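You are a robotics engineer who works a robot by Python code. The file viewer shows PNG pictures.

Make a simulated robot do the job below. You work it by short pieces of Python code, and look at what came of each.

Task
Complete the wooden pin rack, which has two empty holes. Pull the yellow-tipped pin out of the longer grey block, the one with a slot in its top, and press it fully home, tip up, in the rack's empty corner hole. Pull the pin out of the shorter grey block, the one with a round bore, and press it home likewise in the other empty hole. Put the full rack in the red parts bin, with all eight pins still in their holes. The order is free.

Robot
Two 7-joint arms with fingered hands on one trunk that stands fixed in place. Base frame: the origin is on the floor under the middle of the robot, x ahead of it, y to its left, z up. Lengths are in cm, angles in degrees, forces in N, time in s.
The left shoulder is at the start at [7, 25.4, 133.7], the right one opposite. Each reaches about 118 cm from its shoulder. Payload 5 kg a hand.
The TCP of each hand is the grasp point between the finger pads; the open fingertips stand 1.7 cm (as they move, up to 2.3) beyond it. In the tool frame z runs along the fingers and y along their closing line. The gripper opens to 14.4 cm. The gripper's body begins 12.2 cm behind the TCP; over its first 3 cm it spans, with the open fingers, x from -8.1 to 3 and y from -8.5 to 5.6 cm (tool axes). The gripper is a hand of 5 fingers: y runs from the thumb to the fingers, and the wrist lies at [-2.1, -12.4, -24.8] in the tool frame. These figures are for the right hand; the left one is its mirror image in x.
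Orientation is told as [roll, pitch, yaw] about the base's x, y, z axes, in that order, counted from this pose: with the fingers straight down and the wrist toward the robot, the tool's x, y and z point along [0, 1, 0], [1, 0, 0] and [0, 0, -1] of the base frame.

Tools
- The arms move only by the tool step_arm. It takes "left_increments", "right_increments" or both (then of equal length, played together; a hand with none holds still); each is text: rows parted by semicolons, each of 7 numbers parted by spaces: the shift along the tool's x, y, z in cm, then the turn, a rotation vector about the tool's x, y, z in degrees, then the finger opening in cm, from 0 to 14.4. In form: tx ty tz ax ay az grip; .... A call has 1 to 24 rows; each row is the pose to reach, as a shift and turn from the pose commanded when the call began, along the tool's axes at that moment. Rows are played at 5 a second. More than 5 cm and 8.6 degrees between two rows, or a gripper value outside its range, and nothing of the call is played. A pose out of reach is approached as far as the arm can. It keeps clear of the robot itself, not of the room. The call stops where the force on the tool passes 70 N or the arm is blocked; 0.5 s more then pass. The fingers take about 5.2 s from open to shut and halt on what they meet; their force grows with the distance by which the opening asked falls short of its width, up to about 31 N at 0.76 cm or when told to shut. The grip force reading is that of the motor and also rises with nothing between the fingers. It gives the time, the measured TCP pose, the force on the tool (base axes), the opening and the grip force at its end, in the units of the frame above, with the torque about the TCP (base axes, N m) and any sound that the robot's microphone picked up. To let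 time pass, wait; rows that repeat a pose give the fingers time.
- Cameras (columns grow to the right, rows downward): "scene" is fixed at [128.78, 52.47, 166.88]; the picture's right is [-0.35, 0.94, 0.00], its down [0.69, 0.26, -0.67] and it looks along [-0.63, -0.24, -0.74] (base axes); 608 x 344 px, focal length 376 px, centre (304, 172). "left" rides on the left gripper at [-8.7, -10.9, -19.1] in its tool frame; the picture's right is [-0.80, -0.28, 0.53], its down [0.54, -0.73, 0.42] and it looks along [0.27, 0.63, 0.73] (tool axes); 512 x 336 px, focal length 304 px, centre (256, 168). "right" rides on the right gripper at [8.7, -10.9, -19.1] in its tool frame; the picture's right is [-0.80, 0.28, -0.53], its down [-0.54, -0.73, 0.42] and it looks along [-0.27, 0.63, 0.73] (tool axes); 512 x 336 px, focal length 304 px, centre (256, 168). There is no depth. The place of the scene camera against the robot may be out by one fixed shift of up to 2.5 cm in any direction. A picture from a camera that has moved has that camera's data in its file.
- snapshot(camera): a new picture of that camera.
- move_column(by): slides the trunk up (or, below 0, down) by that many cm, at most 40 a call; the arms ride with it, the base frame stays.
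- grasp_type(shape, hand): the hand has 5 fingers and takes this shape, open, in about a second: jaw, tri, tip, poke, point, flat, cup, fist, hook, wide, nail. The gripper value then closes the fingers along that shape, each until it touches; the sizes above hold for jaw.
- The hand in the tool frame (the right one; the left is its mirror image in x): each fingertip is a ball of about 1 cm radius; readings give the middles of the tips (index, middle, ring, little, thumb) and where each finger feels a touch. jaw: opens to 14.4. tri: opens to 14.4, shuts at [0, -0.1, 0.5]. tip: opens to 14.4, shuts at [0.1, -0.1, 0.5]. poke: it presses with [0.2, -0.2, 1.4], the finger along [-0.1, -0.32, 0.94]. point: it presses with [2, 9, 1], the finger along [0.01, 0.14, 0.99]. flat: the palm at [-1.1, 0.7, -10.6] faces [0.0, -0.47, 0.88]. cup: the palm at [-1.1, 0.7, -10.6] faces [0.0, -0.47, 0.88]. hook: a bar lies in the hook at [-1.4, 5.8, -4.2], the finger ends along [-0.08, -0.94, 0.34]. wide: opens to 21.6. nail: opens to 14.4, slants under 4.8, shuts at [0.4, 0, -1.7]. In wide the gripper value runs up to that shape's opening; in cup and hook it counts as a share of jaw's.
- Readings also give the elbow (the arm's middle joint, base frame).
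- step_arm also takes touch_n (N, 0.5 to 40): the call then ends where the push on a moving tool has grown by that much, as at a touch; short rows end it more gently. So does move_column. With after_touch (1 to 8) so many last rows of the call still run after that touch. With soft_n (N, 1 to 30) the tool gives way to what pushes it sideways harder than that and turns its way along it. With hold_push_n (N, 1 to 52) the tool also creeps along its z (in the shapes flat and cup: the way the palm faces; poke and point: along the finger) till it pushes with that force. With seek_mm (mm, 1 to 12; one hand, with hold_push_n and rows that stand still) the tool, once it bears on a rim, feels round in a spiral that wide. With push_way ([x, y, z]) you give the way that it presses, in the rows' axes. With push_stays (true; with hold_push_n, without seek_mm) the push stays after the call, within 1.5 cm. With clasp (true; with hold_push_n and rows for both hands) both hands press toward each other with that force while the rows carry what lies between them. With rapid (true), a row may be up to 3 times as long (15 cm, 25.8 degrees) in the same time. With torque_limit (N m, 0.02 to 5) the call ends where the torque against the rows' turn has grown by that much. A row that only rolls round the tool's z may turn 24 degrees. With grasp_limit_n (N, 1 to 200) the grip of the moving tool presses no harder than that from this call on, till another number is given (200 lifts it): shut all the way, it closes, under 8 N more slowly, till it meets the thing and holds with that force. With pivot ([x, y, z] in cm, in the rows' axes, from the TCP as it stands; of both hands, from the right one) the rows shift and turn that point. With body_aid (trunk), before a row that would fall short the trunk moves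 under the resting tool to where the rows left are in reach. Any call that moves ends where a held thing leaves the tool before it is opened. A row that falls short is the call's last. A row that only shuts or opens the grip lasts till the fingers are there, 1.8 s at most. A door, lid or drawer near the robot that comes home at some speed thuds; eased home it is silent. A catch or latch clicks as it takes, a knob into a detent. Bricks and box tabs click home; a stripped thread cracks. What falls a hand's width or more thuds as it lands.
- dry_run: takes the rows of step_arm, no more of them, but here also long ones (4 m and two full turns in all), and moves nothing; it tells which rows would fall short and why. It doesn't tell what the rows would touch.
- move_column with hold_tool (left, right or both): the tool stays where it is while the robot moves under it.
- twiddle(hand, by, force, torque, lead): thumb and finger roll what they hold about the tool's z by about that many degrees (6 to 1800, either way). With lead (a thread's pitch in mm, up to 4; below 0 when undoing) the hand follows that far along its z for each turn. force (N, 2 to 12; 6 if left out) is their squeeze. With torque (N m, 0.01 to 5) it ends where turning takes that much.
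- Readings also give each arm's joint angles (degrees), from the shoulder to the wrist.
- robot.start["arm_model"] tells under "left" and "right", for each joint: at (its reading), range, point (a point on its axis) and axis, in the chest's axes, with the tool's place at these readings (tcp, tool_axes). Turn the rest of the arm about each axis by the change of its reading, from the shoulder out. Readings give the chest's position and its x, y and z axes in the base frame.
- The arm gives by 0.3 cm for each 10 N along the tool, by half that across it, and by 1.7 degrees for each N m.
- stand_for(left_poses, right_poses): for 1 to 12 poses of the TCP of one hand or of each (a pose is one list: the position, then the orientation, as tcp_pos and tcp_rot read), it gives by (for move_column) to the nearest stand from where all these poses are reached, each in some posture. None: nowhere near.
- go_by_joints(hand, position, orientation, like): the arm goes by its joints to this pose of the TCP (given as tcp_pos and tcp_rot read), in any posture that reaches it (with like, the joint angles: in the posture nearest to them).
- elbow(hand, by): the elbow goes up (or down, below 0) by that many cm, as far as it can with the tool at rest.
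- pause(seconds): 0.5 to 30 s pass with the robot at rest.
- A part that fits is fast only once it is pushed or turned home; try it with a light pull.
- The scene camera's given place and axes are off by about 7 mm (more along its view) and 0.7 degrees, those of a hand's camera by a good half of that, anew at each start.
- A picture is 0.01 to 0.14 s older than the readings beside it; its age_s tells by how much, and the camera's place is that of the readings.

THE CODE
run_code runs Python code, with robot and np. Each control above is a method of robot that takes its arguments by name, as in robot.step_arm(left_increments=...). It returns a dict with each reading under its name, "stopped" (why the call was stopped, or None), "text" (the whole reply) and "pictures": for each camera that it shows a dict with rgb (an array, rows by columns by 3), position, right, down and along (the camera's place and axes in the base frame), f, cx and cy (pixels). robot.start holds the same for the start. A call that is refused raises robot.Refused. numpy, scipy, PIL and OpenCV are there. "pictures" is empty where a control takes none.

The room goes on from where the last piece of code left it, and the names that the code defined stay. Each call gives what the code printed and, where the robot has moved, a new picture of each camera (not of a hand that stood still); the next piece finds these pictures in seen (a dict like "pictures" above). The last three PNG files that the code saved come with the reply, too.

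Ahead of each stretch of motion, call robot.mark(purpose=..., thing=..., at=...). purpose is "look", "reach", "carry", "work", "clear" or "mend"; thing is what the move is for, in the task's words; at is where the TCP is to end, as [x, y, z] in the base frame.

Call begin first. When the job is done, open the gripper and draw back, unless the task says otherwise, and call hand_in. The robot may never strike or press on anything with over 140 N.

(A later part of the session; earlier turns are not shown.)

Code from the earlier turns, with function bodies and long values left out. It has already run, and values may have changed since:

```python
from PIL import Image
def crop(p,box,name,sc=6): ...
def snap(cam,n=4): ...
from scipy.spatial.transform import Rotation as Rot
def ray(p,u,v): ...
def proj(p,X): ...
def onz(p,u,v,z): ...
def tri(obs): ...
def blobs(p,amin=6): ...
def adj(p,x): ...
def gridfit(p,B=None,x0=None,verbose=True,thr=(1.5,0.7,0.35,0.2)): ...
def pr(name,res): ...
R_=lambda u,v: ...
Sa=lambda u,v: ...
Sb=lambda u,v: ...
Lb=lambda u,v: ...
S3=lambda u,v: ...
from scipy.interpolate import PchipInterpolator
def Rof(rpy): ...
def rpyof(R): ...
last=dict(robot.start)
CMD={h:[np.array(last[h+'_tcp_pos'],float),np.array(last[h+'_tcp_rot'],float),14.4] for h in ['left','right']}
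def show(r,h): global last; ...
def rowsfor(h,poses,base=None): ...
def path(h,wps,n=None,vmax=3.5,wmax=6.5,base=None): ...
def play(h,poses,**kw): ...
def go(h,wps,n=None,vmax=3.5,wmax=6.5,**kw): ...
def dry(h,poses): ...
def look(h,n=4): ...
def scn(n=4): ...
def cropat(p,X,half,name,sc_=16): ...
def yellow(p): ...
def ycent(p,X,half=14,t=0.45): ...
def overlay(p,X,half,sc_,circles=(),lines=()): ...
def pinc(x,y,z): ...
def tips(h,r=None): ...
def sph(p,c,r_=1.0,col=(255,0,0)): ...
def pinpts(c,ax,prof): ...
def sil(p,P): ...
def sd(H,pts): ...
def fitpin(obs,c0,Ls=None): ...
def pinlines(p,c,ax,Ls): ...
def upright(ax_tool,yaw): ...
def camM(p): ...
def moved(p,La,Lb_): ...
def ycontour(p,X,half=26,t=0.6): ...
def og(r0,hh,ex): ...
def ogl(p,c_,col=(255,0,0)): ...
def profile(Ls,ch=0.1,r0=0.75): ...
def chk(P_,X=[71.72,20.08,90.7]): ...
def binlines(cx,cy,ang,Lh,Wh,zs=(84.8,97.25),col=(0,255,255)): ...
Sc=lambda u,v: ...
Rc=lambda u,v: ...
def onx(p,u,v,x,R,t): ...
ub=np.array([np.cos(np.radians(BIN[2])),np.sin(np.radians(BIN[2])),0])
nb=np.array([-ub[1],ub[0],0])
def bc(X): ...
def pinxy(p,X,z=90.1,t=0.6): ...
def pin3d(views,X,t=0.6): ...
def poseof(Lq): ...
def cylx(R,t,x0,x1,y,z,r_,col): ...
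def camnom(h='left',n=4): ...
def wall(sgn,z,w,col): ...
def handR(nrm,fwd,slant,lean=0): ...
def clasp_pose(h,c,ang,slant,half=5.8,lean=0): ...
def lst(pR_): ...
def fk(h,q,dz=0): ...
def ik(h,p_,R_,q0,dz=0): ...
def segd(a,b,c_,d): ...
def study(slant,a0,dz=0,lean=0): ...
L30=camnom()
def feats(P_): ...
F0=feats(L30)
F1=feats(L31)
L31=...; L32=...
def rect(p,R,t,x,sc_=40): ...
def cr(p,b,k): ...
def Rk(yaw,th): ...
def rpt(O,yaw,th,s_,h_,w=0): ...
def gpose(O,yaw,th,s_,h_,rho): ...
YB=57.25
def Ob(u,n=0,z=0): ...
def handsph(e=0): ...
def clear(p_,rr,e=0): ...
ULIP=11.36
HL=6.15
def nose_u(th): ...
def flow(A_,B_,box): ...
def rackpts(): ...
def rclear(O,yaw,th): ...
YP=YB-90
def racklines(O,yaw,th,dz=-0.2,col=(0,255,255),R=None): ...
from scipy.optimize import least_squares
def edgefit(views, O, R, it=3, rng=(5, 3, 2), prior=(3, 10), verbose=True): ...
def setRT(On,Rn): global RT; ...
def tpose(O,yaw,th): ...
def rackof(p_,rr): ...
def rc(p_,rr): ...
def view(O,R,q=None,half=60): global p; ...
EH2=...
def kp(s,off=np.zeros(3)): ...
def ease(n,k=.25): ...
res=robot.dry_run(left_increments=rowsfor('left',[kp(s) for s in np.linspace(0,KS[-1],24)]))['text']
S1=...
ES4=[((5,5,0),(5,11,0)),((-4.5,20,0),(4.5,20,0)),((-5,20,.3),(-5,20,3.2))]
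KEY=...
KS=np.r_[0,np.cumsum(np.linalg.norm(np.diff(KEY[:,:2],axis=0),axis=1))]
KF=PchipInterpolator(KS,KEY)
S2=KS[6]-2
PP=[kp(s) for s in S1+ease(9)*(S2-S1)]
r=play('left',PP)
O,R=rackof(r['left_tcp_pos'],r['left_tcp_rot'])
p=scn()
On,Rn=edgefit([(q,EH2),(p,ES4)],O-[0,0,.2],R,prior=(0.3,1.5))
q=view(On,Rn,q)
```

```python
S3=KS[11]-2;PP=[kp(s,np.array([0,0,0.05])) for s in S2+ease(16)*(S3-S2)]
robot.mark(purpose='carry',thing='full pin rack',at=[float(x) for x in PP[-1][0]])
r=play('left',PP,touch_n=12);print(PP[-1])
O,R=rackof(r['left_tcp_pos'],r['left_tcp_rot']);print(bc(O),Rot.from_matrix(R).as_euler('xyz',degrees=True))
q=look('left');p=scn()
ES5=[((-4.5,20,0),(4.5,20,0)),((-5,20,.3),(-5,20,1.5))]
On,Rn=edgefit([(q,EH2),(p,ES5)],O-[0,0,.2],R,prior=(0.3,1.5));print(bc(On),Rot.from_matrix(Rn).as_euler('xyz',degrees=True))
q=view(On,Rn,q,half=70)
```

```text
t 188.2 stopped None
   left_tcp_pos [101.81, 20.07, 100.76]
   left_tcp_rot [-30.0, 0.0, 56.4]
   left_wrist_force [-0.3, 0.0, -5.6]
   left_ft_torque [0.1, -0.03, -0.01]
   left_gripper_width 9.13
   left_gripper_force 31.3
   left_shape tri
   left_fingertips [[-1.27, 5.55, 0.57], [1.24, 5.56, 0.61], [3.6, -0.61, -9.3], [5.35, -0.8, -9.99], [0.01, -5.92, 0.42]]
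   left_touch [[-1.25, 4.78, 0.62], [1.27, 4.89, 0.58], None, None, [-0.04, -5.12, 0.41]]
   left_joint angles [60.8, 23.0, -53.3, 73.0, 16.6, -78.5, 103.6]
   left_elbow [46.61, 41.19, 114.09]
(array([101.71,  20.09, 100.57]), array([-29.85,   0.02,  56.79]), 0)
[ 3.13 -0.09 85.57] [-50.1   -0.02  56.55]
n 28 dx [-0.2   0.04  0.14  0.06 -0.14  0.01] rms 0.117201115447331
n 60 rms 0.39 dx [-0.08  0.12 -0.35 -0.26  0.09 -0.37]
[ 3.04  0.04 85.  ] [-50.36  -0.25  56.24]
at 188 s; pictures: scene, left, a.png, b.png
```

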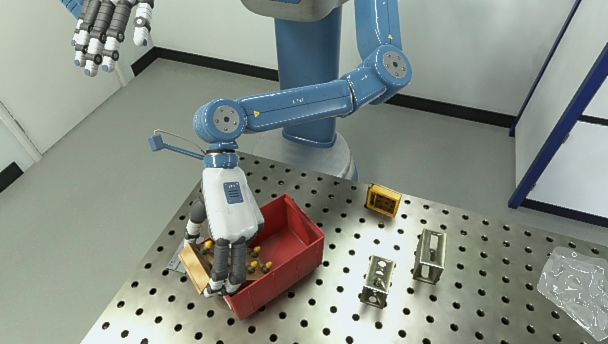

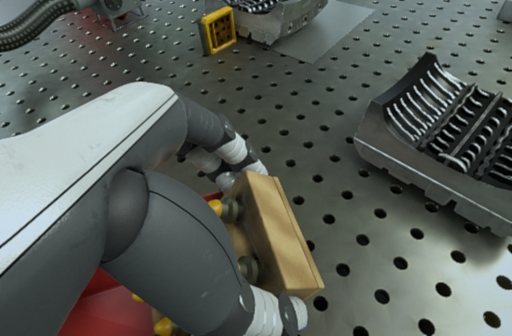

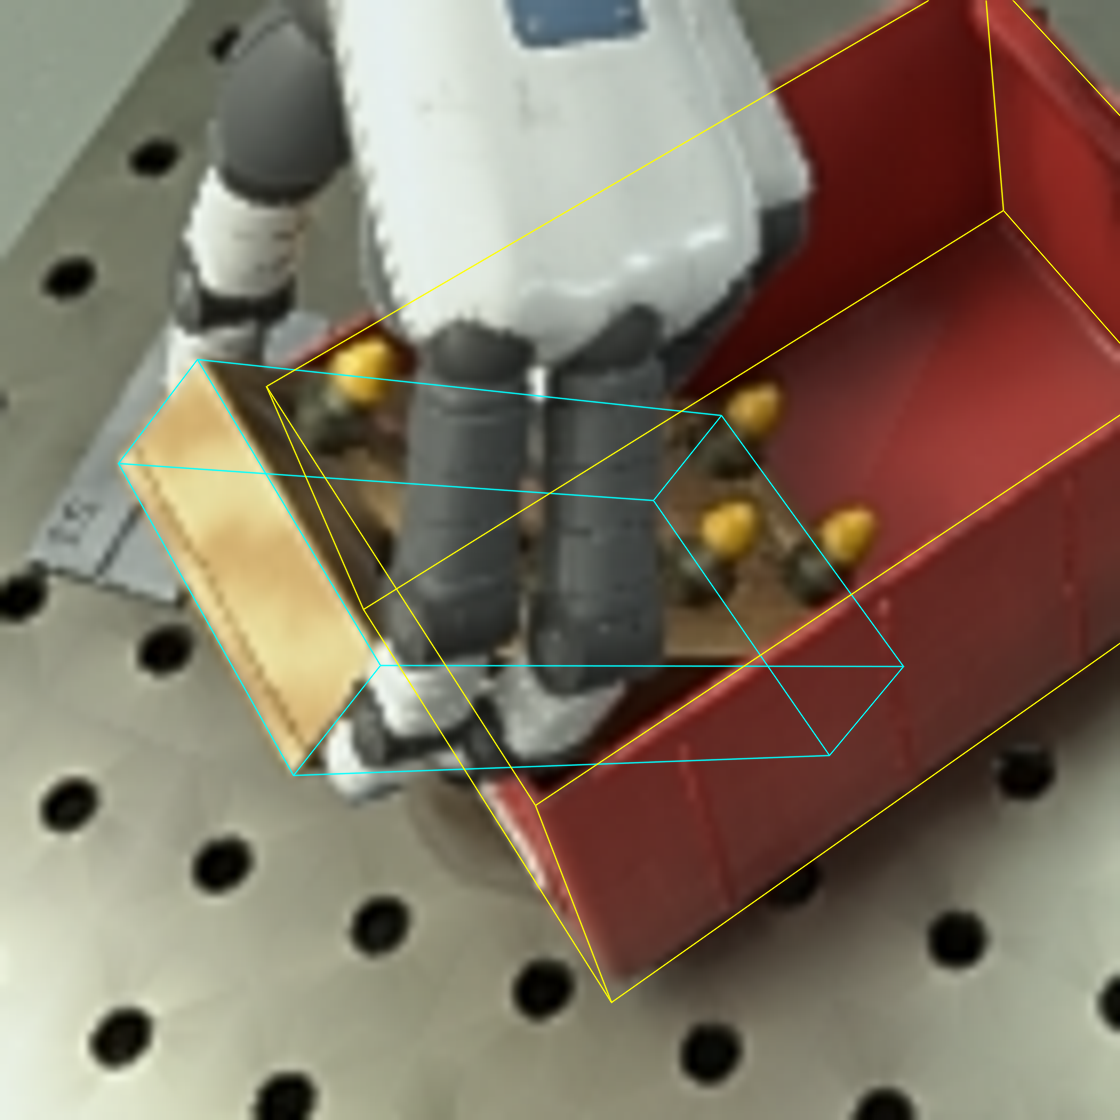

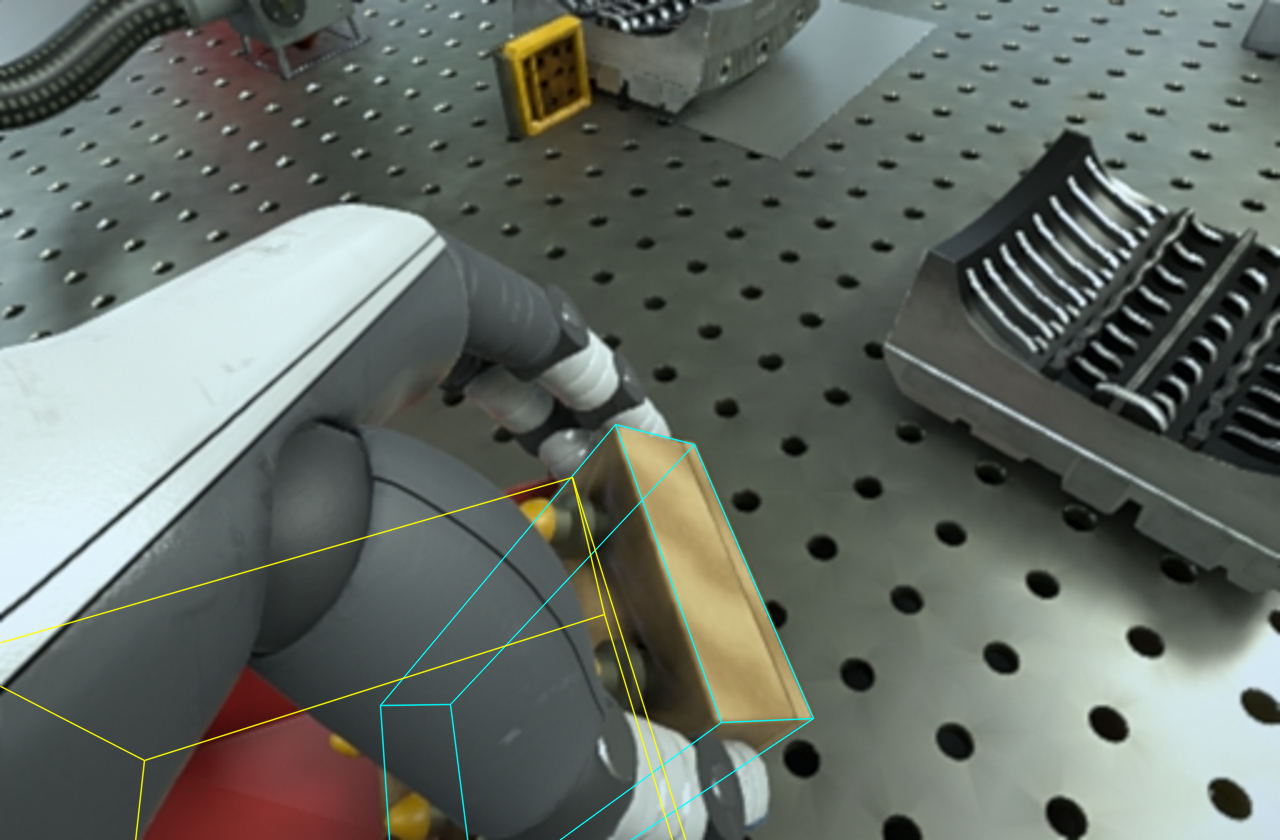

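```python
CMD['left'][0]=np.array(last['left_tcp_pos'],float)-[0,0,0.1];CMD['left'][1]=np.array(last['left_tcp_rot'],float)
W=[(*tpose(Ob(u,n),YB,th),0) for u,n,th in [(3.1,-.25,46),(3.0,-.25,42),(2.6,-.2,37.5),(1.9,-.1,34.3),(1.4,-.05,32.6)]]
PP=path('left',W,n=13)
print([min(clear(a[0],a[1]).values()) for a in PP])
robot.mark(purpose='carry',thing='full pin rack',at=[float(x) for x in PP[-1][0]])
r=play('left',PP,touch_n=8);print(PP[-1])
print('F u,n',np.array(r['left_wrist_force'])@ub,np.array(r['left_wrist_force'])@nb)
O,R=rackof(r['left_tcp_pos'],r['left_tcp_rot']);print(bc(O),Rot.from_matrix(R).as_euler('xyz',degrees=True))
q=look('left');p=scn()
On,Rn=edgefit([(q,EH2),(p,ES5)],O-[0,0,.4],R,prior=(0.3,1.5));print(bc(On),Rot.from_matrix(Rn).as_euler('xyz',degrees=True))
q=view(On,Rn,q,half=70)
```

```text
[1.07, 0.96, 0.83, 0.78, 0.83, 0.93, 1.03, 1.12, 1.07, 0.94, 0.81, 0.68, 0.64]
t 191.4 stopped None
   left_tcp_pos [103.84, 18.96, 97.16]
   left_tcp_rot [-12.3, 0.1, 57.4]
   left_wrist_force [-3.5, 1.8, 1.3]
   left_ft_torque [-0.01, -0.01, 0.01]
   left_gripper_width 9.16
   left_gripper_force 30.5
   left_shape tri
   left_fingertips [[-1.27, 5.55, 0.57], [1.35, 5.56, 0.5], [3.6, -0.61, -9.3], [5.35, -0.8, -9.99], [0.01, -5.92, 0.42]]
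   left_touch [[-1.25, 4.94, 0.6], [1.3, 4.81, 0.45], None, None, [0.03, -5.2, 0.36]]
   left_joint angles [69.0, 10.8, -56.8, 48.4, 18.8, -82.8, 91.5]
   left_elbow [51.24, 30.84, 119.25]
(array([103.91,  18.91,  96.93]), array([-12.5 ,   0.06,  57.11]), 0)
F u,n -3.917390593837763 -0.3795404264520722
[ 1.27 -0.12 85.63] [-32.4    0.04  57.54]
n 34 dx [-0.1   0.19  0.22 -0.02  0.1   0.06] rms 0.13892158444333497
n 60 rms 0.48 dx [-0.12  0.1  -0.01 -0.3   0.07  0.17]
[ 1.15 -0.14 85.19] [-32.7    0.19  57.65]
at 191 s; pictures: scene, left, a.png, b.png
```

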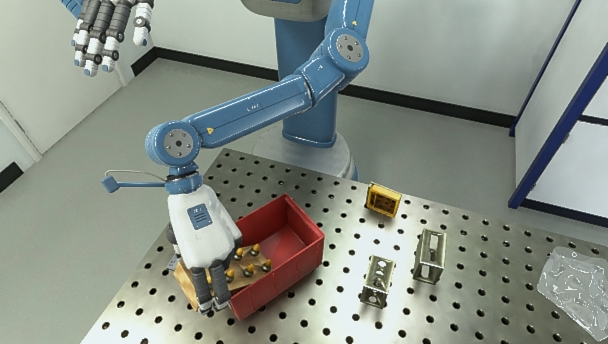

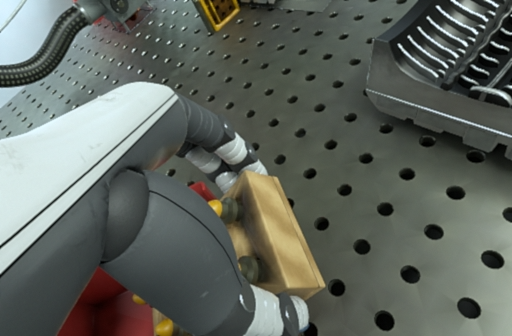

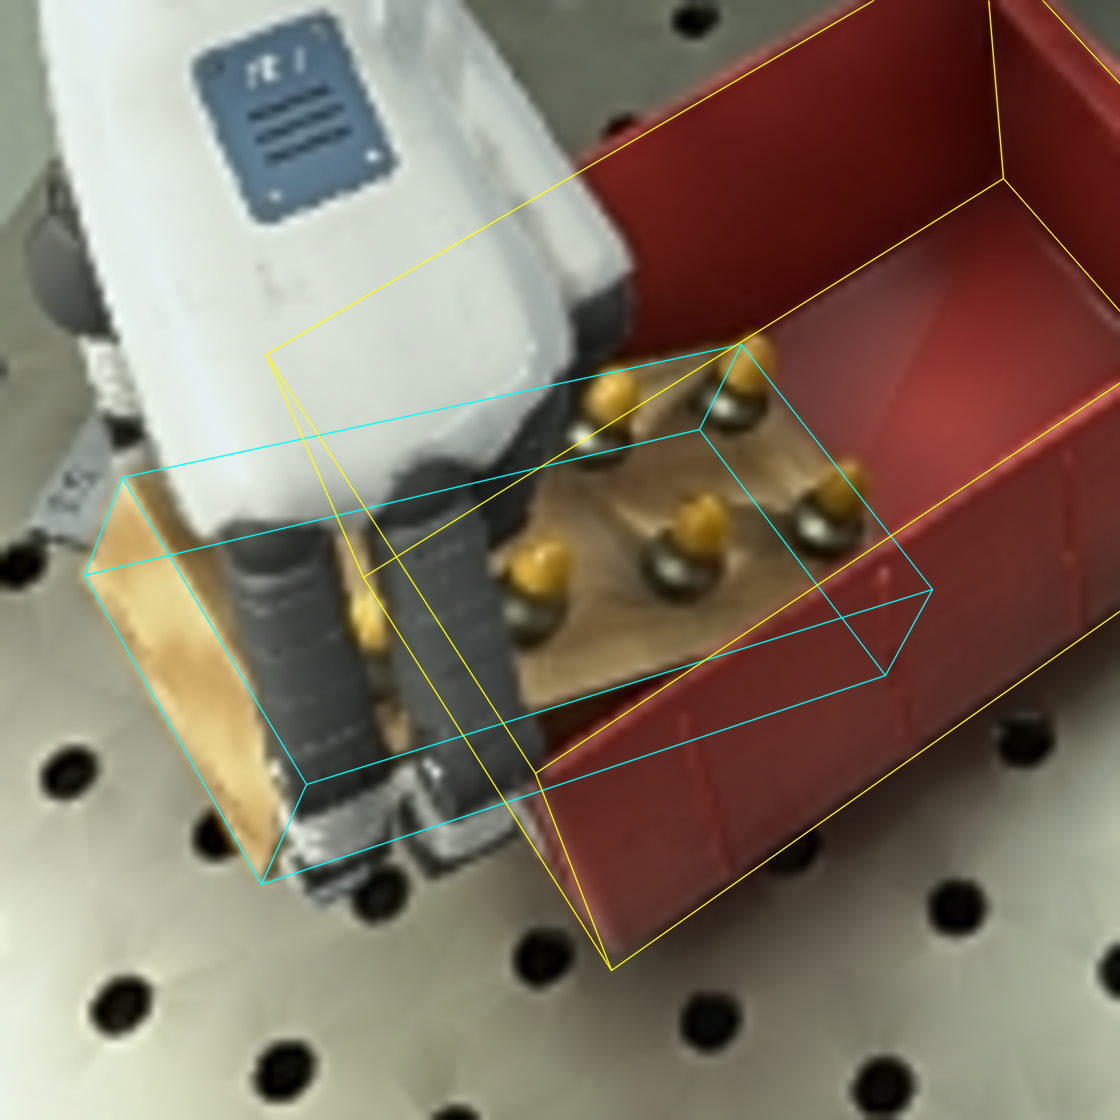

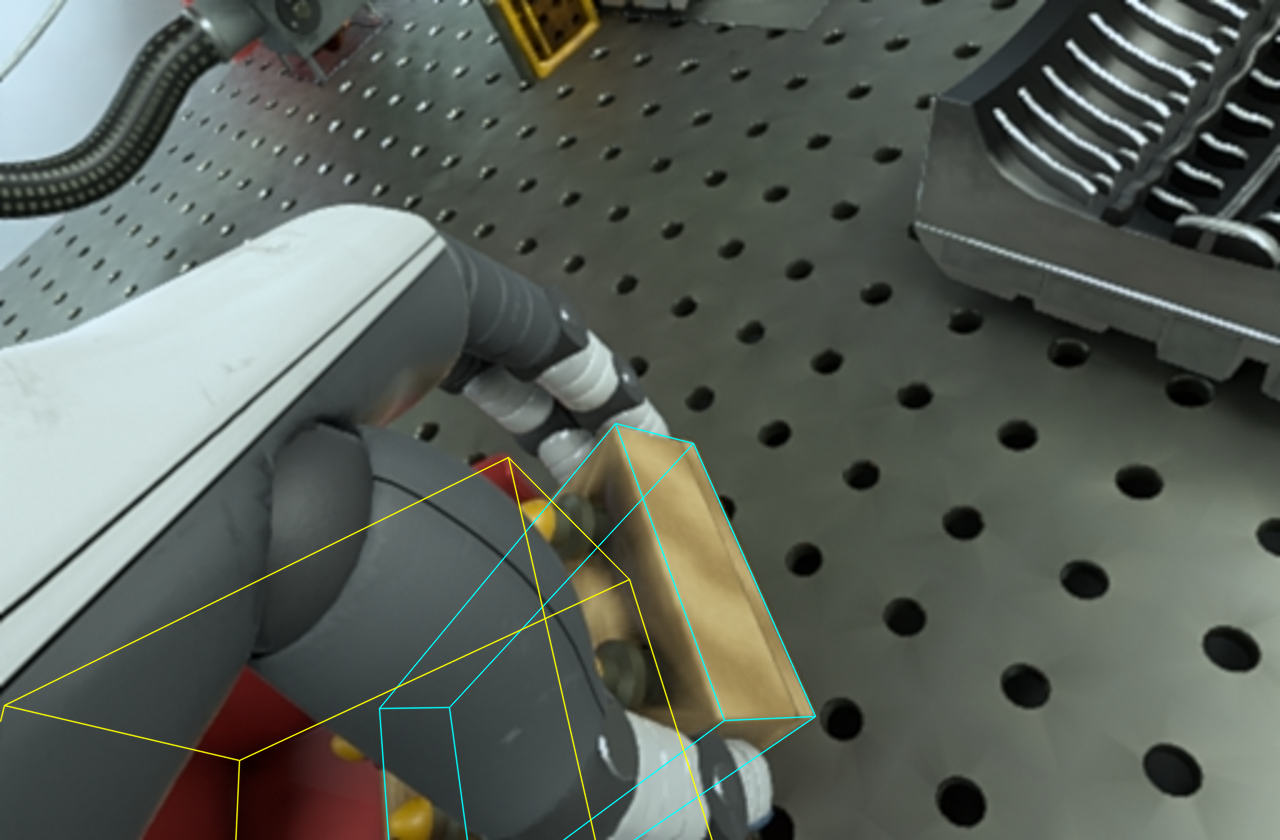

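```python
for i in range(2):
    r=robot.pause(seconds=0.8);last.update(r)
    F=np.array(r.get('left_mean force',r['left_wrist_force']));print(r['time_s'],r['left_tcp_pos'],r['left_tcp_rot'],'Fu',F@ub,'Fn',F@nb,'Fz',F[2],r['left_ft_torque'],r['left_touch'])
import linecache
ks=[k for k in linecache.cache if not k.startswith('/')];print(ks[:5],len(ks))
Image.fromarray(overlay(scn(8),Ob(0,0,5),80,7,lines=[])).save('a.png')
```

```text
192.2 [103.85, 18.96, 97.16] [-12.3, 0.1, 57.4] Fu -3.4781898390920873 Fn -0.32294805036810925 Fz 0.59 [-0.04, -0.03, -0.04] [[-1.22, 4.98, 0.62], [1.32, 4.84, 0.47], None, None, [-0.03, -5.17, 0.45]]
193.0 [103.85, 18.96, 97.16] [-12.3, 0.1, 57.4] Fu -4.033361417298034 Fn -0.3471248729947165 Fz 1.14 [-0.02, -0.03, -0.05] [[-1.18, 4.93, 0.6], [1.29, 4.83, 0.49], None, None, [-0.06, -5.16, 0.43]]
['code0', 'code1', 'code2', 'code3', 'code4'] 83
at 193 s; pictures: scene, a.png
```

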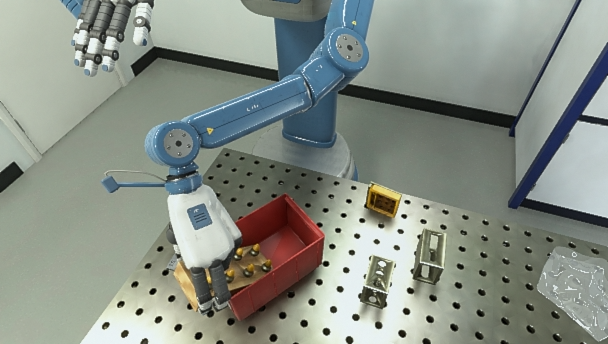

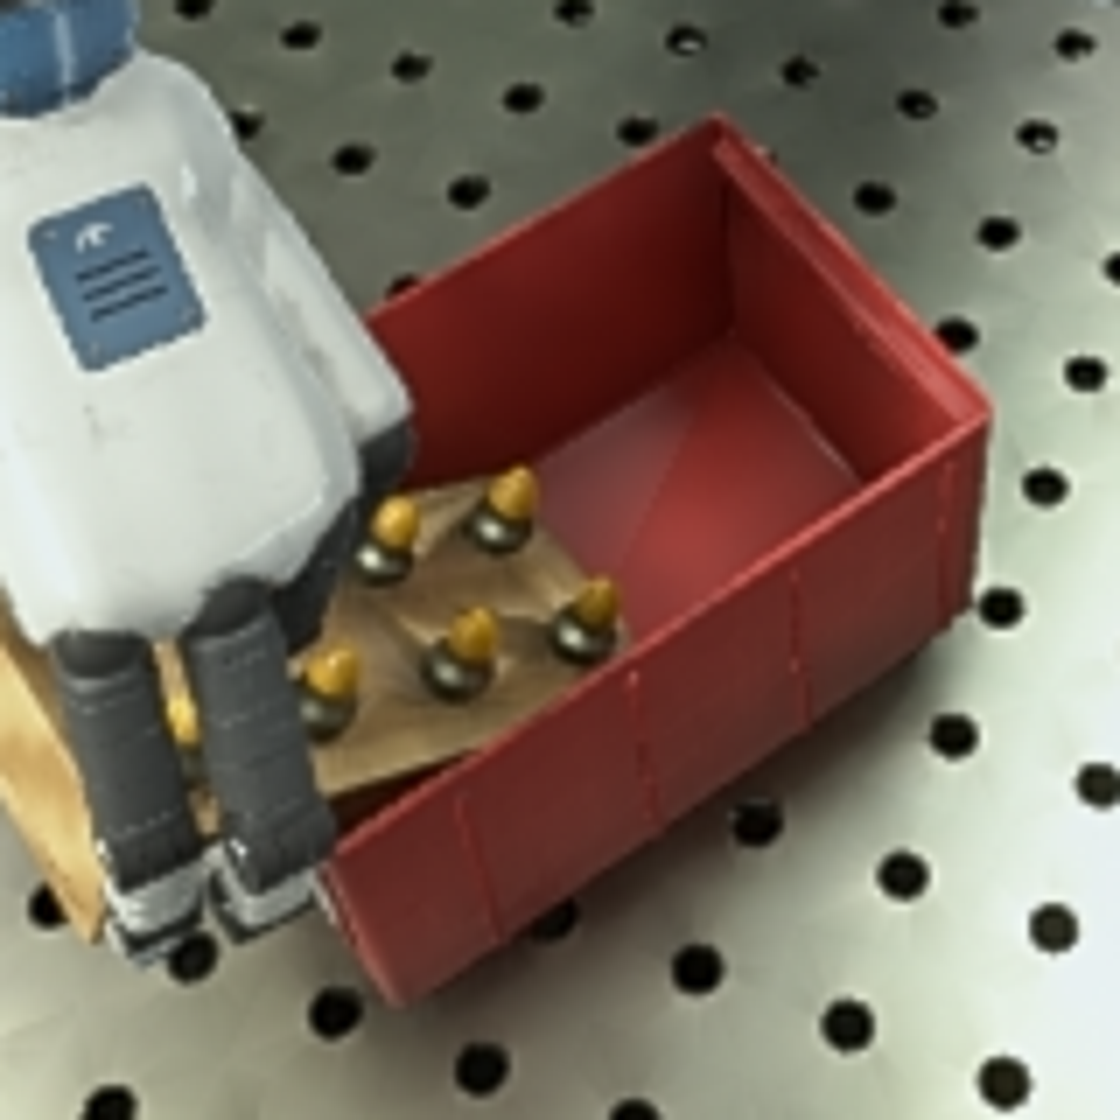

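```python
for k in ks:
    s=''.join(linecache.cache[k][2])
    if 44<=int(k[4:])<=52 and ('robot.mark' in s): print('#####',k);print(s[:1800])
print(F1-F0, feats(L32)-F1)
Image.fromarray(np.hstack([cr(L30,(200,110,380,336),4),cr(L32,(200,110,380,336),4)])).save('a.png')
```

```text
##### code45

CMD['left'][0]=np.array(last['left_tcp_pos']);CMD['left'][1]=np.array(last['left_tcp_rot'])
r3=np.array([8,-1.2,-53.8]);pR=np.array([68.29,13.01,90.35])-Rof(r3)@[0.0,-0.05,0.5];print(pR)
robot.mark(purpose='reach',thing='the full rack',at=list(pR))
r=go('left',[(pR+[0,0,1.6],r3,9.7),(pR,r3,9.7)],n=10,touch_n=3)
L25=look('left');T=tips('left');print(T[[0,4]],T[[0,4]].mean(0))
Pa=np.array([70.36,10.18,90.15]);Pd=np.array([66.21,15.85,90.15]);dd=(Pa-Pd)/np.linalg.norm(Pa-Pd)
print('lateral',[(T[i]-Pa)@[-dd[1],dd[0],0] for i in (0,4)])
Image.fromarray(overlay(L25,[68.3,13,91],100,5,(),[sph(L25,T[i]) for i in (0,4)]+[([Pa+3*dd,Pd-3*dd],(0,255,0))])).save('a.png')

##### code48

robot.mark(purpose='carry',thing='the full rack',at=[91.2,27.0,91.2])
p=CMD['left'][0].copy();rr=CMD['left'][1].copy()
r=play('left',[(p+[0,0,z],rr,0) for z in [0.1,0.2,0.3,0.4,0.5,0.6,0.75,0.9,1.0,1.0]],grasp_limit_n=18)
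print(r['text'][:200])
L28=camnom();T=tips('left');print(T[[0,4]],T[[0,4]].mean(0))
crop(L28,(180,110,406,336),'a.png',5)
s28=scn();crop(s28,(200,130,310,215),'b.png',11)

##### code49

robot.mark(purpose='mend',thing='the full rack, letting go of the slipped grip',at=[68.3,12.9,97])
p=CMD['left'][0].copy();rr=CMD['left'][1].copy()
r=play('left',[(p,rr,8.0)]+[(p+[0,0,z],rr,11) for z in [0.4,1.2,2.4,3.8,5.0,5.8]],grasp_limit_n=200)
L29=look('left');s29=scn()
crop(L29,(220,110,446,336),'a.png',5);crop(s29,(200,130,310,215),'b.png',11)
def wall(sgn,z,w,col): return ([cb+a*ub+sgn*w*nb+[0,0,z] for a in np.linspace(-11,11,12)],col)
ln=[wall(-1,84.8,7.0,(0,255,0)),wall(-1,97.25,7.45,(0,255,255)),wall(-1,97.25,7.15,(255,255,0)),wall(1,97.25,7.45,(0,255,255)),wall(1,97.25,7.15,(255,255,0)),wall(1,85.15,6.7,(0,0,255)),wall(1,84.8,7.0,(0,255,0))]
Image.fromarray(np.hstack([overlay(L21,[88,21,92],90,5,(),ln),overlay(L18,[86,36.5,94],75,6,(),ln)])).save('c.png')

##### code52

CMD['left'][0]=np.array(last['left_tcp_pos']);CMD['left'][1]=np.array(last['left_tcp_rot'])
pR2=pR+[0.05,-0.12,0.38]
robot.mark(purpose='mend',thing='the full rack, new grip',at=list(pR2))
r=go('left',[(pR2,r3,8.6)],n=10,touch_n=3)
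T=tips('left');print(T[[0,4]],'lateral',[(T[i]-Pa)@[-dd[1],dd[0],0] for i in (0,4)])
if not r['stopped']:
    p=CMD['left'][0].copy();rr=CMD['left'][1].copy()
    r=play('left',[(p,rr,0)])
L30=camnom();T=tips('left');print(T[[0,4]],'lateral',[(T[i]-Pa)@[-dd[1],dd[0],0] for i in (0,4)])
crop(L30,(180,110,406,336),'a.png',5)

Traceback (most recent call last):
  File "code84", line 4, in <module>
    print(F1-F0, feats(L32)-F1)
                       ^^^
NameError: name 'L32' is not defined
at 193 s; pictures: none, as the robot has not moved
```

```python
print(F1-F0)
Image.fromarray(np.hstack([cr(L30,(200,110,380,336),4),cr(L31,(200,110,380,336),4)])).save('a.png')
print(last['left_joint angles'], [ (j['range']) for j in robot.start['arm_model']['left']['joints']] if 'joints' in robot.start['arm_model']['left'] else robot.start['arm_model']['left'])
```

```text
[[12.19  7.58]
 [12.78  8.29]
 [ 8.6  -7.36]
 [14.49  6.43]
 [12.27 17.07]]
[69.0, 10.8, -56.8, 48.2, 18.8, -82.8, 91.5] {'at': [31.58, 70.73, 6.17, 107.87, 71.68, -95.98, 14.84], 'range': [[-66.0, 170.0], [-23.0, 147.0], [-147.0, 147.0], [2.0, 144.0], [-164.0, 164.0], [-115.0, 115.0], [-172.0, 172.0]], 'point': [[6.31, 16.87, 0.11], [6.31, 25.08, 0.13], [8.76, 38.34, -3.77], [17.25, 69.4, -10.74], [28.35, 69.04, -1.78], [48.88, 61.48, 17.82], [52.23, 61.5, 13.45]], 'axis': [[0.0, -1.0, -0.0022], [0.8492, -0.0012, 0.5281], [-0.1743, -0.9446, 0.2782], [0.5869, -0.3265, -0.7409], [-0.699, 0.2573, -0.6672], [-0.2032, -0.966, -0.1597], [-0.609, -0.003, 0.7932]], 'slides': [False, False, False, False, False, False, False], 'tcp': [61.54, 59.45, -6.9], 'tool_axes': [[0.0001, 1.0, 0.0038], [1.0, -0.0001, 0.009], [0.009, 0.0038, -1.0]]}
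at 193 s; pictures: a.png
```

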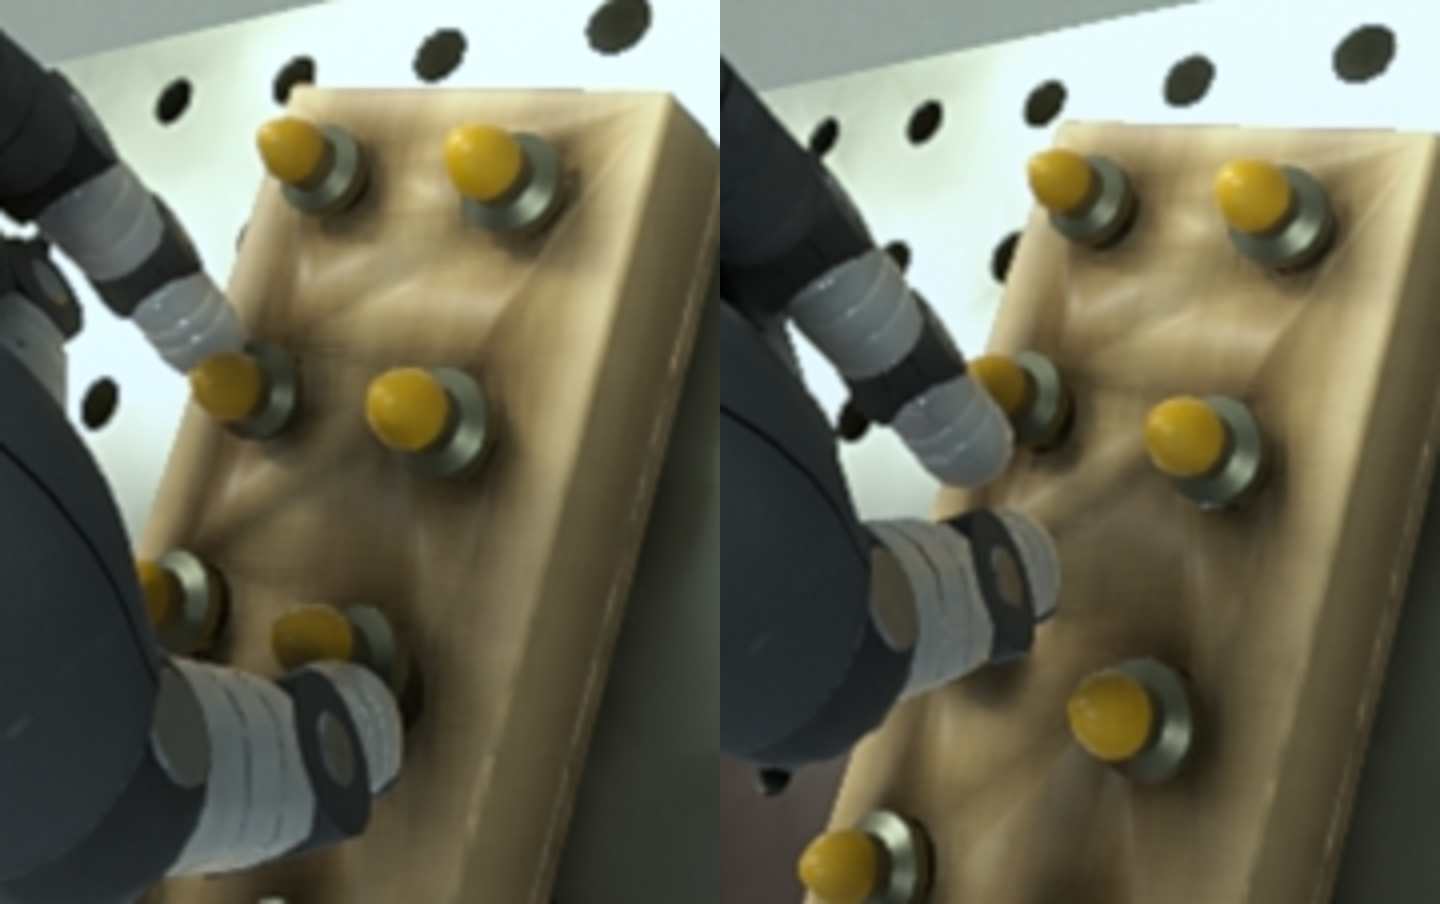

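```python
from scipy.optimize import brentq
HE=6.4
def nu(th): return ULIP-HE/np.tan(np.radians(th))
def lpose(th,lean,dz=0.28,n=-0.12,s_=17.69,h_=1.82):
    return gpose(Ob(nu(th),n+0.09,dz),YB,th,s_,h_,20.1+lean)
print(lpose(32.4,0),last['left_tcp_pos'],last['left_tcp_rot'])
for th in (32.4,31,30,29,28,27,26,24,22,20,18.7):
    t=np.radians(th);N2=(10*np.cos(t)-2.9*np.sin(t))/(HE/np.sin(t));k=N2*np.sin(t)
    print(th,'mu need',round((1-np.sqrt(1-4*k*k))/(2*k),3),'nose',round(nu(th),1),[(l,min(clear(*lpose(th,l)).items(),key=lambda x:x[1])) for l in (0,10,20,30)])
def mu_est(r,th,s_=17.75,h_=1.85,bias=0.4):
    F=np.array(r.get('left_mean force',r['left_wrist_force']))-[0,0,bias];t=np.radians(th);c_,s2=np.cos(t),np.sin(t)
    Tq=np.array(r['left_ft_torque'])*100-np.cross(Rof(r['left_tcp_rot'])@[0,0,.52],F);M=Tq@nb
    X=s_*c_-h_*s2;Z=s_*s2+h_*c_;sl=HE/s2;xc=10*c_-2.9*s2
    f=lambda v:[v[2]*v[0]+(c_*v[2]-s2)*v[1]-F@ub,v[0]+(c_+s2*v[2])*v[1]-11.2-F[2],((X-Z*v[2])*v[0]+(s_-sl-h_*v[2])*v[1]-11.2*(X-xc)-M)/10]
    return least_squares(f,[4,7,.3]).x
print(mu_est(last,32.5))
dry('left',[(*lpose(29,20),0)])
```

```text
(array([103.8 ,  18.9 ,  97.15]), array([-12.3 ,   0.  ,  57.25])) [103.85, 18.96, 97.16] [-12.3, 0.1, 57.4]
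32.4 mu need 0.346 nose 1.3 [(0, ('middle', 0.63)), (10, ('middle', 0.91)), (20, ('middle', 1.1)), (30, ('middle', 1.2))]
31 mu need 0.324 nose 0.7 [(0, ('middle', 0.28)), (10, ('middle', 0.59)), (20, ('middle', 0.82)), (30, ('middle', 0.92))]
30 mu need 0.308 nose 0.3 [(0, ('middle', 0.0)), (10, ('middle', 0.34)), (20, ('middle', 0.6)), (30, ('middle', 0.7))]
29 mu need 0.293 nose -0.2 [(0, ('middle', -0.27)), (10, ('middle', 0.07)), (20, ('middle', 0.34)), (30, ('middle', 0.44))]
28 mu need 0.277 nose -0.7 [(0, ('middle', -0.56)), (10, ('middle', -0.24)), (20, ('middle', 0.04)), (30, ('middle', 0.16))]
27 mu need 0.261 nose -1.2 [(0, ('middle', -0.94)), (10, ('middle', -0.55)), (20, ('middle', -0.28)), (30, ('middle', -0.16))]
26 mu need 0.246 nose -1.8 [(0, ('middle', -1.2)), (10, ('middle', -0.9)), (20, ('middle', -0.65)), (30, ('middle', -0.52))]
24 mu need 0.215 nose -3.0 [(0, ('middle', -1.2)), (10, ('middle', -1.14)), (20, ('middle', -1.24)), (30, ('middle', -1.15))]
22 mu need 0.186 nose -4.5 [(0, ('middle', -1.21)), (10, ('thumb', -1.26)), (20, ('thumb', -1.24)), (30, ('middle', -1.22))]
20 mu need 0.157 nose -6.2 [(0, ('middle', -1.24)), (10, ('middle', -1.23)), (20, ('thumb', -1.34)), (30, ('thumb', -1.32))]
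18.7 mu need 0.14 nose -7.5 [(0, ('middle', -1.23)), (10, ('middle', -1.22)), (20, ('index', -1.22)), (30, ('thumb', -1.43))]
[ 0.92 11.56  0.2 ]
left hand would fall short: row 1 (row 1: the arm is stretched; short by 0.4 cm and 11.0 degrees; no clear posture reaches the last pose from here; it does with the tool turned by [-16.0, -25.0, 0.0] degrees about the base axes; with body_aid the robot looks for a place from which the rows are in reach)
left fingertips at the last pose, as now bent (base frame): [[107.1, 23.4, 95.5], [105.0, 24.7, 96.1], [101.5, 19.7, 106.2], [100.1, 20.4, 107.2], [100.0, 14.4, 95.9]]
at 193 s; pictures: scene
```

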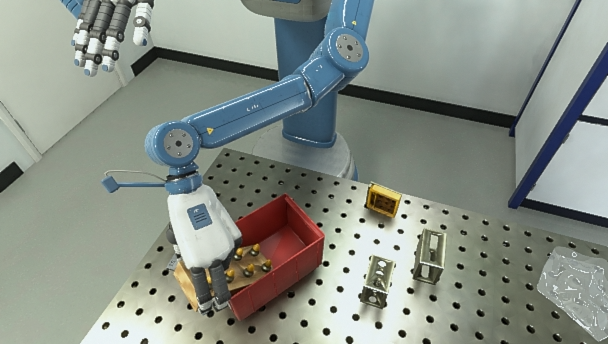

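```python
c=CMD['left'];a0=lpose(32.4,0)
PP=[]
for f in np.linspace(0,1,6)[1:]:
    a=lpose(32.4-1.2*f,4*f);PP.append((c[0]+a[0]-a0[0]+[0,0,0.06*f],c[1]+a[1]-a0[1],0))
dry('left',PP)
robot.mark(purpose='carry',thing='full pin rack',at=[float(x) for x in PP[-1][0]])
r=play('left',PP,touch_n=3.5);print(PP[-1])
F=np.array(r['left_wrist_force']);print('Fu',F@ub,'Fn',F@nb,mu_est(r,31.5))
O,R=rackof(r['left_tcp_pos'],r['left_tcp_rot'])
q=look('left');p=scn()
On,Rn=edgefit([(q,EH2),(p,ES5)],On-0.3*ub,Rk(YB,32),prior=(0.3,1.5),rng=(6,3,2));print(bc(On),Rot.from_matrix(Rn).as_euler('xyz',degrees=True))
q=view(On,Rn,q,half=70)
```

```text
every row is in reach
left fingertips at the last pose, as now bent (base frame): [[107.7, 23.0, 96.3], [105.6, 24.4, 96.1], [99.4, 21.1, 105.5], [97.8, 21.9, 106.0], [100.6, 14.1, 96.3]]
t 194.3 stopped None
   left_tcp_pos [103.83, 19.12, 96.87]
   left_tcp_rot [-7.4, 0.2, 57.8]
   left_wrist_force [-3.3, 2.1, 0.1]
   left_ft_torque [-0.11, -0.09, 0.01]
   left_gripper_width 9.13
   left_gripper_force 31.1
   left_shape tri
   left_fingertips [[-1.27, 5.44, 0.62], [1.21, 5.59, 0.59], [3.6, -0.61, -9.3], [5.35, -0.8, -9.99], [0.01, -5.92, 0.42]]
   left_touch [[-1.32, 4.81, 0.6], [1.23, 4.88, 0.61], None, None, [0.05, -5.2, 0.45]]
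   left_joint angles [71.5, 7.4, -57.5, 40.9, 19.2, -84.0, 87.8]
   left_elbow [52.08, 28.53, 120.8]
(array([103.74,  19.02,  96.7 ]), array([-7.3 ,  0.06, 57.11]), 0)
Fu -3.9114751326552826 Fn -0.019033828289155532 [ 0.71 10.8   0.17]
n 33 dx [ 0.01  0.18  0.28 -0.24  0.03  0.13] rms 0.18310061143816217
n 61 rms 0.44 dx [ 0.01  0.08 -0.09 -0.24 -0.12  0.41]
[ 0.85 -0.13 85.07] [-32.24   0.12  57.66]
at 194 s; pictures: scene, left, a.png, b.png
```

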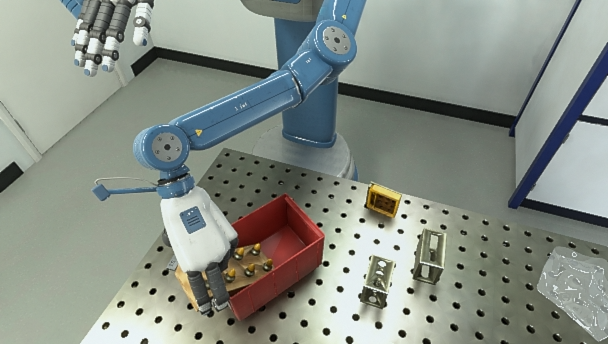

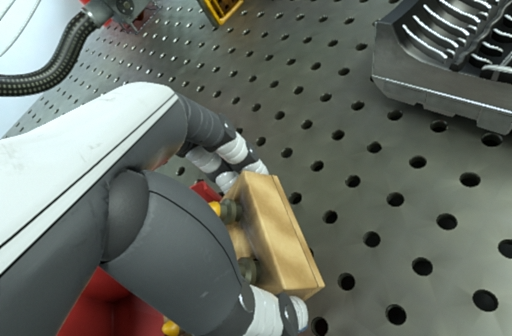

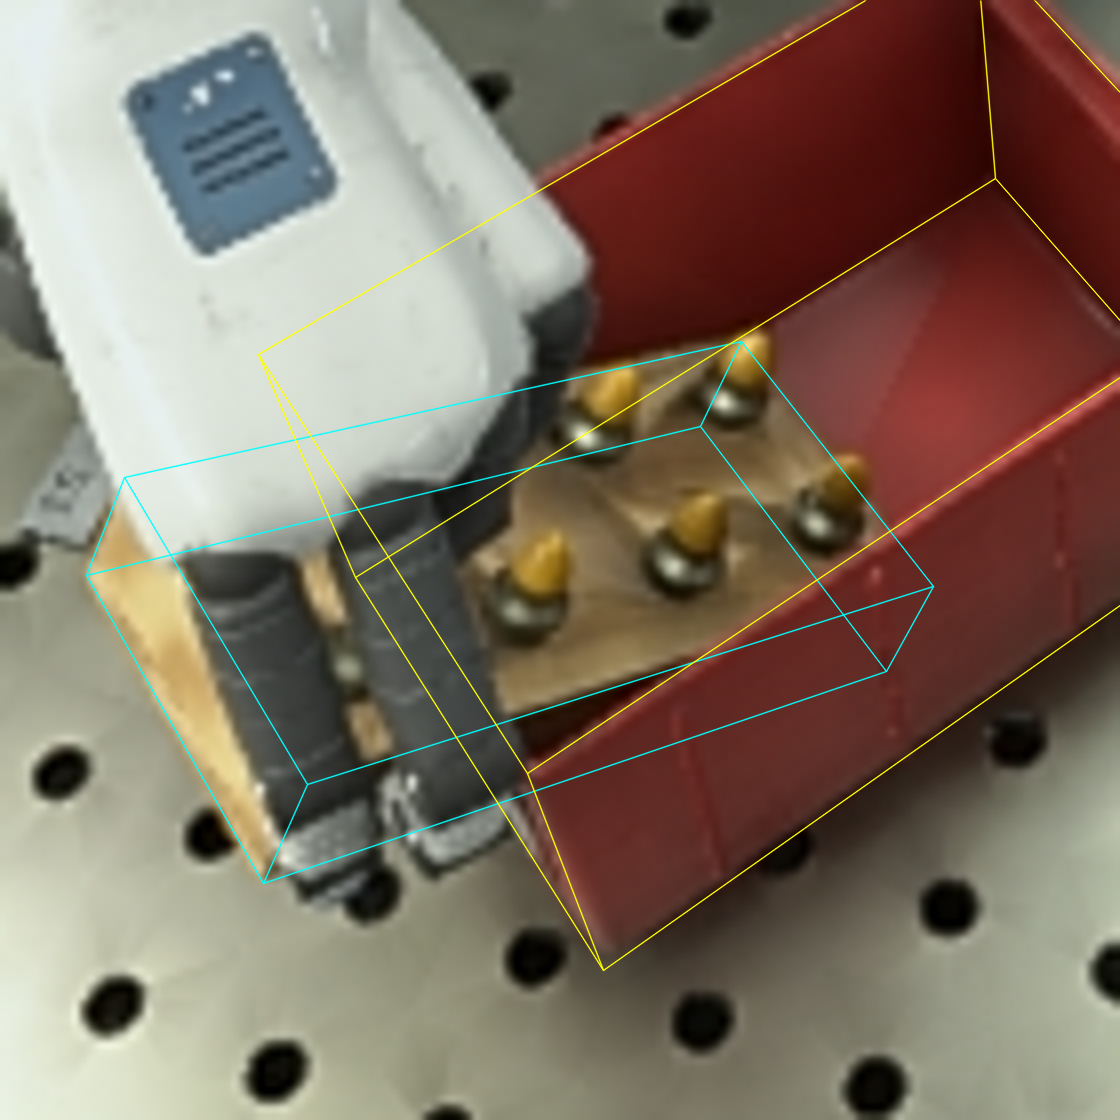

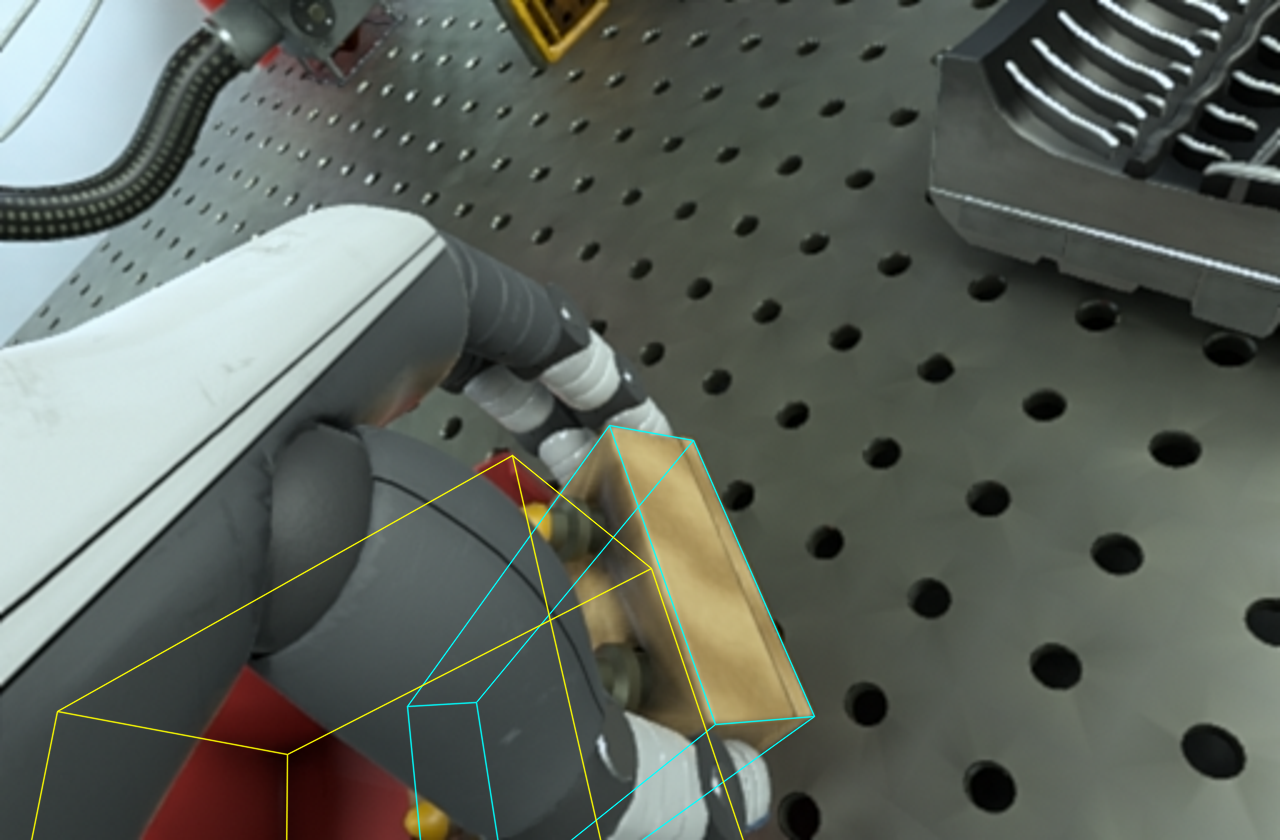

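```python
def sim(th0,mu,H=6.55,v0=0):
    g=981;I=36.;t=np.radians(th0);x=np.array([ULIP-H/np.tan(t)+10*np.cos(t)-2.9*np.sin(t),10*np.sin(t)+2.9*np.cos(t),t]);v=np.zeros(3);dt=2e-4;Mi=np.array([1,1,1/I]);out={}
    for k in range(12000):
        v[1]-=g*dt;c_,s_=np.cos(x[2]),np.sin(x[2]);es=np.array([c_,s_]);eh=np.array([-s_,c_])
        nose=x[:2]-10*es-2.9*eh;tail=nose+20*es;C=[]
        if nose[1]<=1e-3: C.append((nose,np.array([0,1.])))
        L=np.array([ULIP,H]);sl=(L-nose)@es
        if sl<20 and (L-nose)@eh>-1e-3 and 'off' not in out: C.append((L,eh))
        elif sl>=20 and 'off' not in out: out['off']=(round(k*dt,2),round(v[0]))
        if 'off' in out and tail[0]>11.05+.31*tail[1]/H: C.append((tail,np.array([-1,.047])))
        lam=np.zeros((len(C),2))
        for it in range(12):
            for i,(P,n_) in enumerate(C):
                r_=P-x[:2]
                for j,d in enumerate((n_,np.array([-n_[1],n_[0]]))):
                    J=np.array([*d,r_[0]*d[1]-r_[1]*d[0]]);l=lam[i,j]-J@v/(J*J@Mi)
                    l=max(0,l) if j==0 else min(max(l,-mu*lam[i,0]),mu*lam[i,0]);v+=Mi*J*(l-lam[i,j]);lam[i,j]=l
        x+=v*dt
        if (nose+3.5*eh)[0]<-11.17 and 'back' not in out: out['back']=(round(tail[1],1),round(v[0]))
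        if tail[1]<=0: out['land']=dict(vu=round(v[0]),vz=round(v[1]),vtail=round(v[1]+10*v[2]),nose=round(nose[0],1));break
        if k>500 and abs(v[0])<.05 and 'off' not in out: out['stops']=round(np.degrees(x[2]),1);break
    return out
for mu in (.15,.2):
    for th0 in (32,27,24): print(mu,th0,sim(th0,mu))
```

```text
0.15 32 {'off': (0.32, -32), 'back': (np.float64(2.2), -28), 'land': {'vu': -28, 'vz': -67, 'vtail': -133, 'nose': np.float64(-11.7)}}
0.15 27 {'off': (0.36, -21), 'land': {'vu': -17, 'vz': -67, 'vtail': -133, 'nose': np.float64(-10.8)}}
0.15 24 {'off': (0.4, -13), 'land': {'vu': -9, 'vz': -67, 'vtail': -133, 'nose': np.float64(-10.1)}}
0.2 32 {'off': (0.43, -16), 'land': {'vu': -10, 'vz': -66, 'vtail': -132, 'nose': np.float64(-10.2)}}
0.2 27 {'stops': np.float64(20.3)}
0.2 24 {'stops': np.float64(22.7)}
at 194 s; pictures: none, as the robot has not moved
```

```python
def inrack(X): return ((X-On-[0,0,.2])@Rn)*[1,-1,1]
print(inrack(tips('left'))[[0,1,4]])
c=CMD['left'];d=Rk(YB,32.2)@[0,-1.15,-0.75]
robot.mark(purpose='reach',thing='full pin rack, its outer end',at=[float(x) for x in c[0]+d])
r=play('left',[(c[0]+[0,0,0.05],c[1],0)]*3,grasp_limit_n=4.2)
F=np.array(r['left_wrist_force']);print('Fu',F@ub,'Fn',F@nb)
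def refit(ES=ES5,**kw):
    global q,p,On,Rn
    q=look('left');p=scn()
    On,Rn=edgefit([(q,EH2),(p,ES)],On,Rn,prior=(0.3,1.0),**kw);print(bc(On),Rot.from_matrix(Rn).as_euler('xyz',degrees=True))
    view(On,Rn,q,half=70);print(inrack(tips('left'))[[0,1,4]])
refit()
```

```text
[[ 5.65 19.06  1.16]
 [ 5.8  16.82  2.22]
 [-5.71 18.02  1.87]]
t 195.4 stopped None
   left_tcp_pos [103.85, 19.12, 96.86]
   left_tcp_rot [-7.1, 0.2, 57.6]
   left_wrist_force [-1.7, 1.3, -1.5]
   left_mean force [-2.07, 1.18, -0.54]
   left_ft_torque [-0.02, -0.07, -0.01]
   left_gripper_width 9.43
   left_gripper_force 4.9
   left_shape tri
   left_fingertips [[-1.33, 5.59, 0.6], [1.25, 5.68, 0.5], [3.47, -0.62, -9.4], [5.25, -0.9, -10.1], [0.05, -6.05, 0.37]]
   left_touch [[-1.28, 4.81, 0.66], [1.31, 4.82, 0.49], None, None, [0.06, -5.21, 0.4]]
   left_joint angles [71.6, 7.2, -57.6, 40.5, 19.2, -84.0, 87.5]
   left_elbow [52.08, 28.24, 121.0]
Fu -2.1330331348178593 Fn 0.17369411552812067
n 34 dx [-0.12  0.09  0.18 -0.16 -0.04  0.03] rms 0.1717531489182051
n 61 rms 0.4 dx [-0.03  0.01 -0.   -0.05  0.11 -0.  ]
[ 0.82 -0.14 85.06] [-32.29   0.21  57.6 ]
[[ 5.82 19.17  1.1 ]
 [ 5.91 16.88  2.29]
 [-5.82 18.02  1.89]]
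at 195 s; pictures: scene, left, a.png, b.png
```

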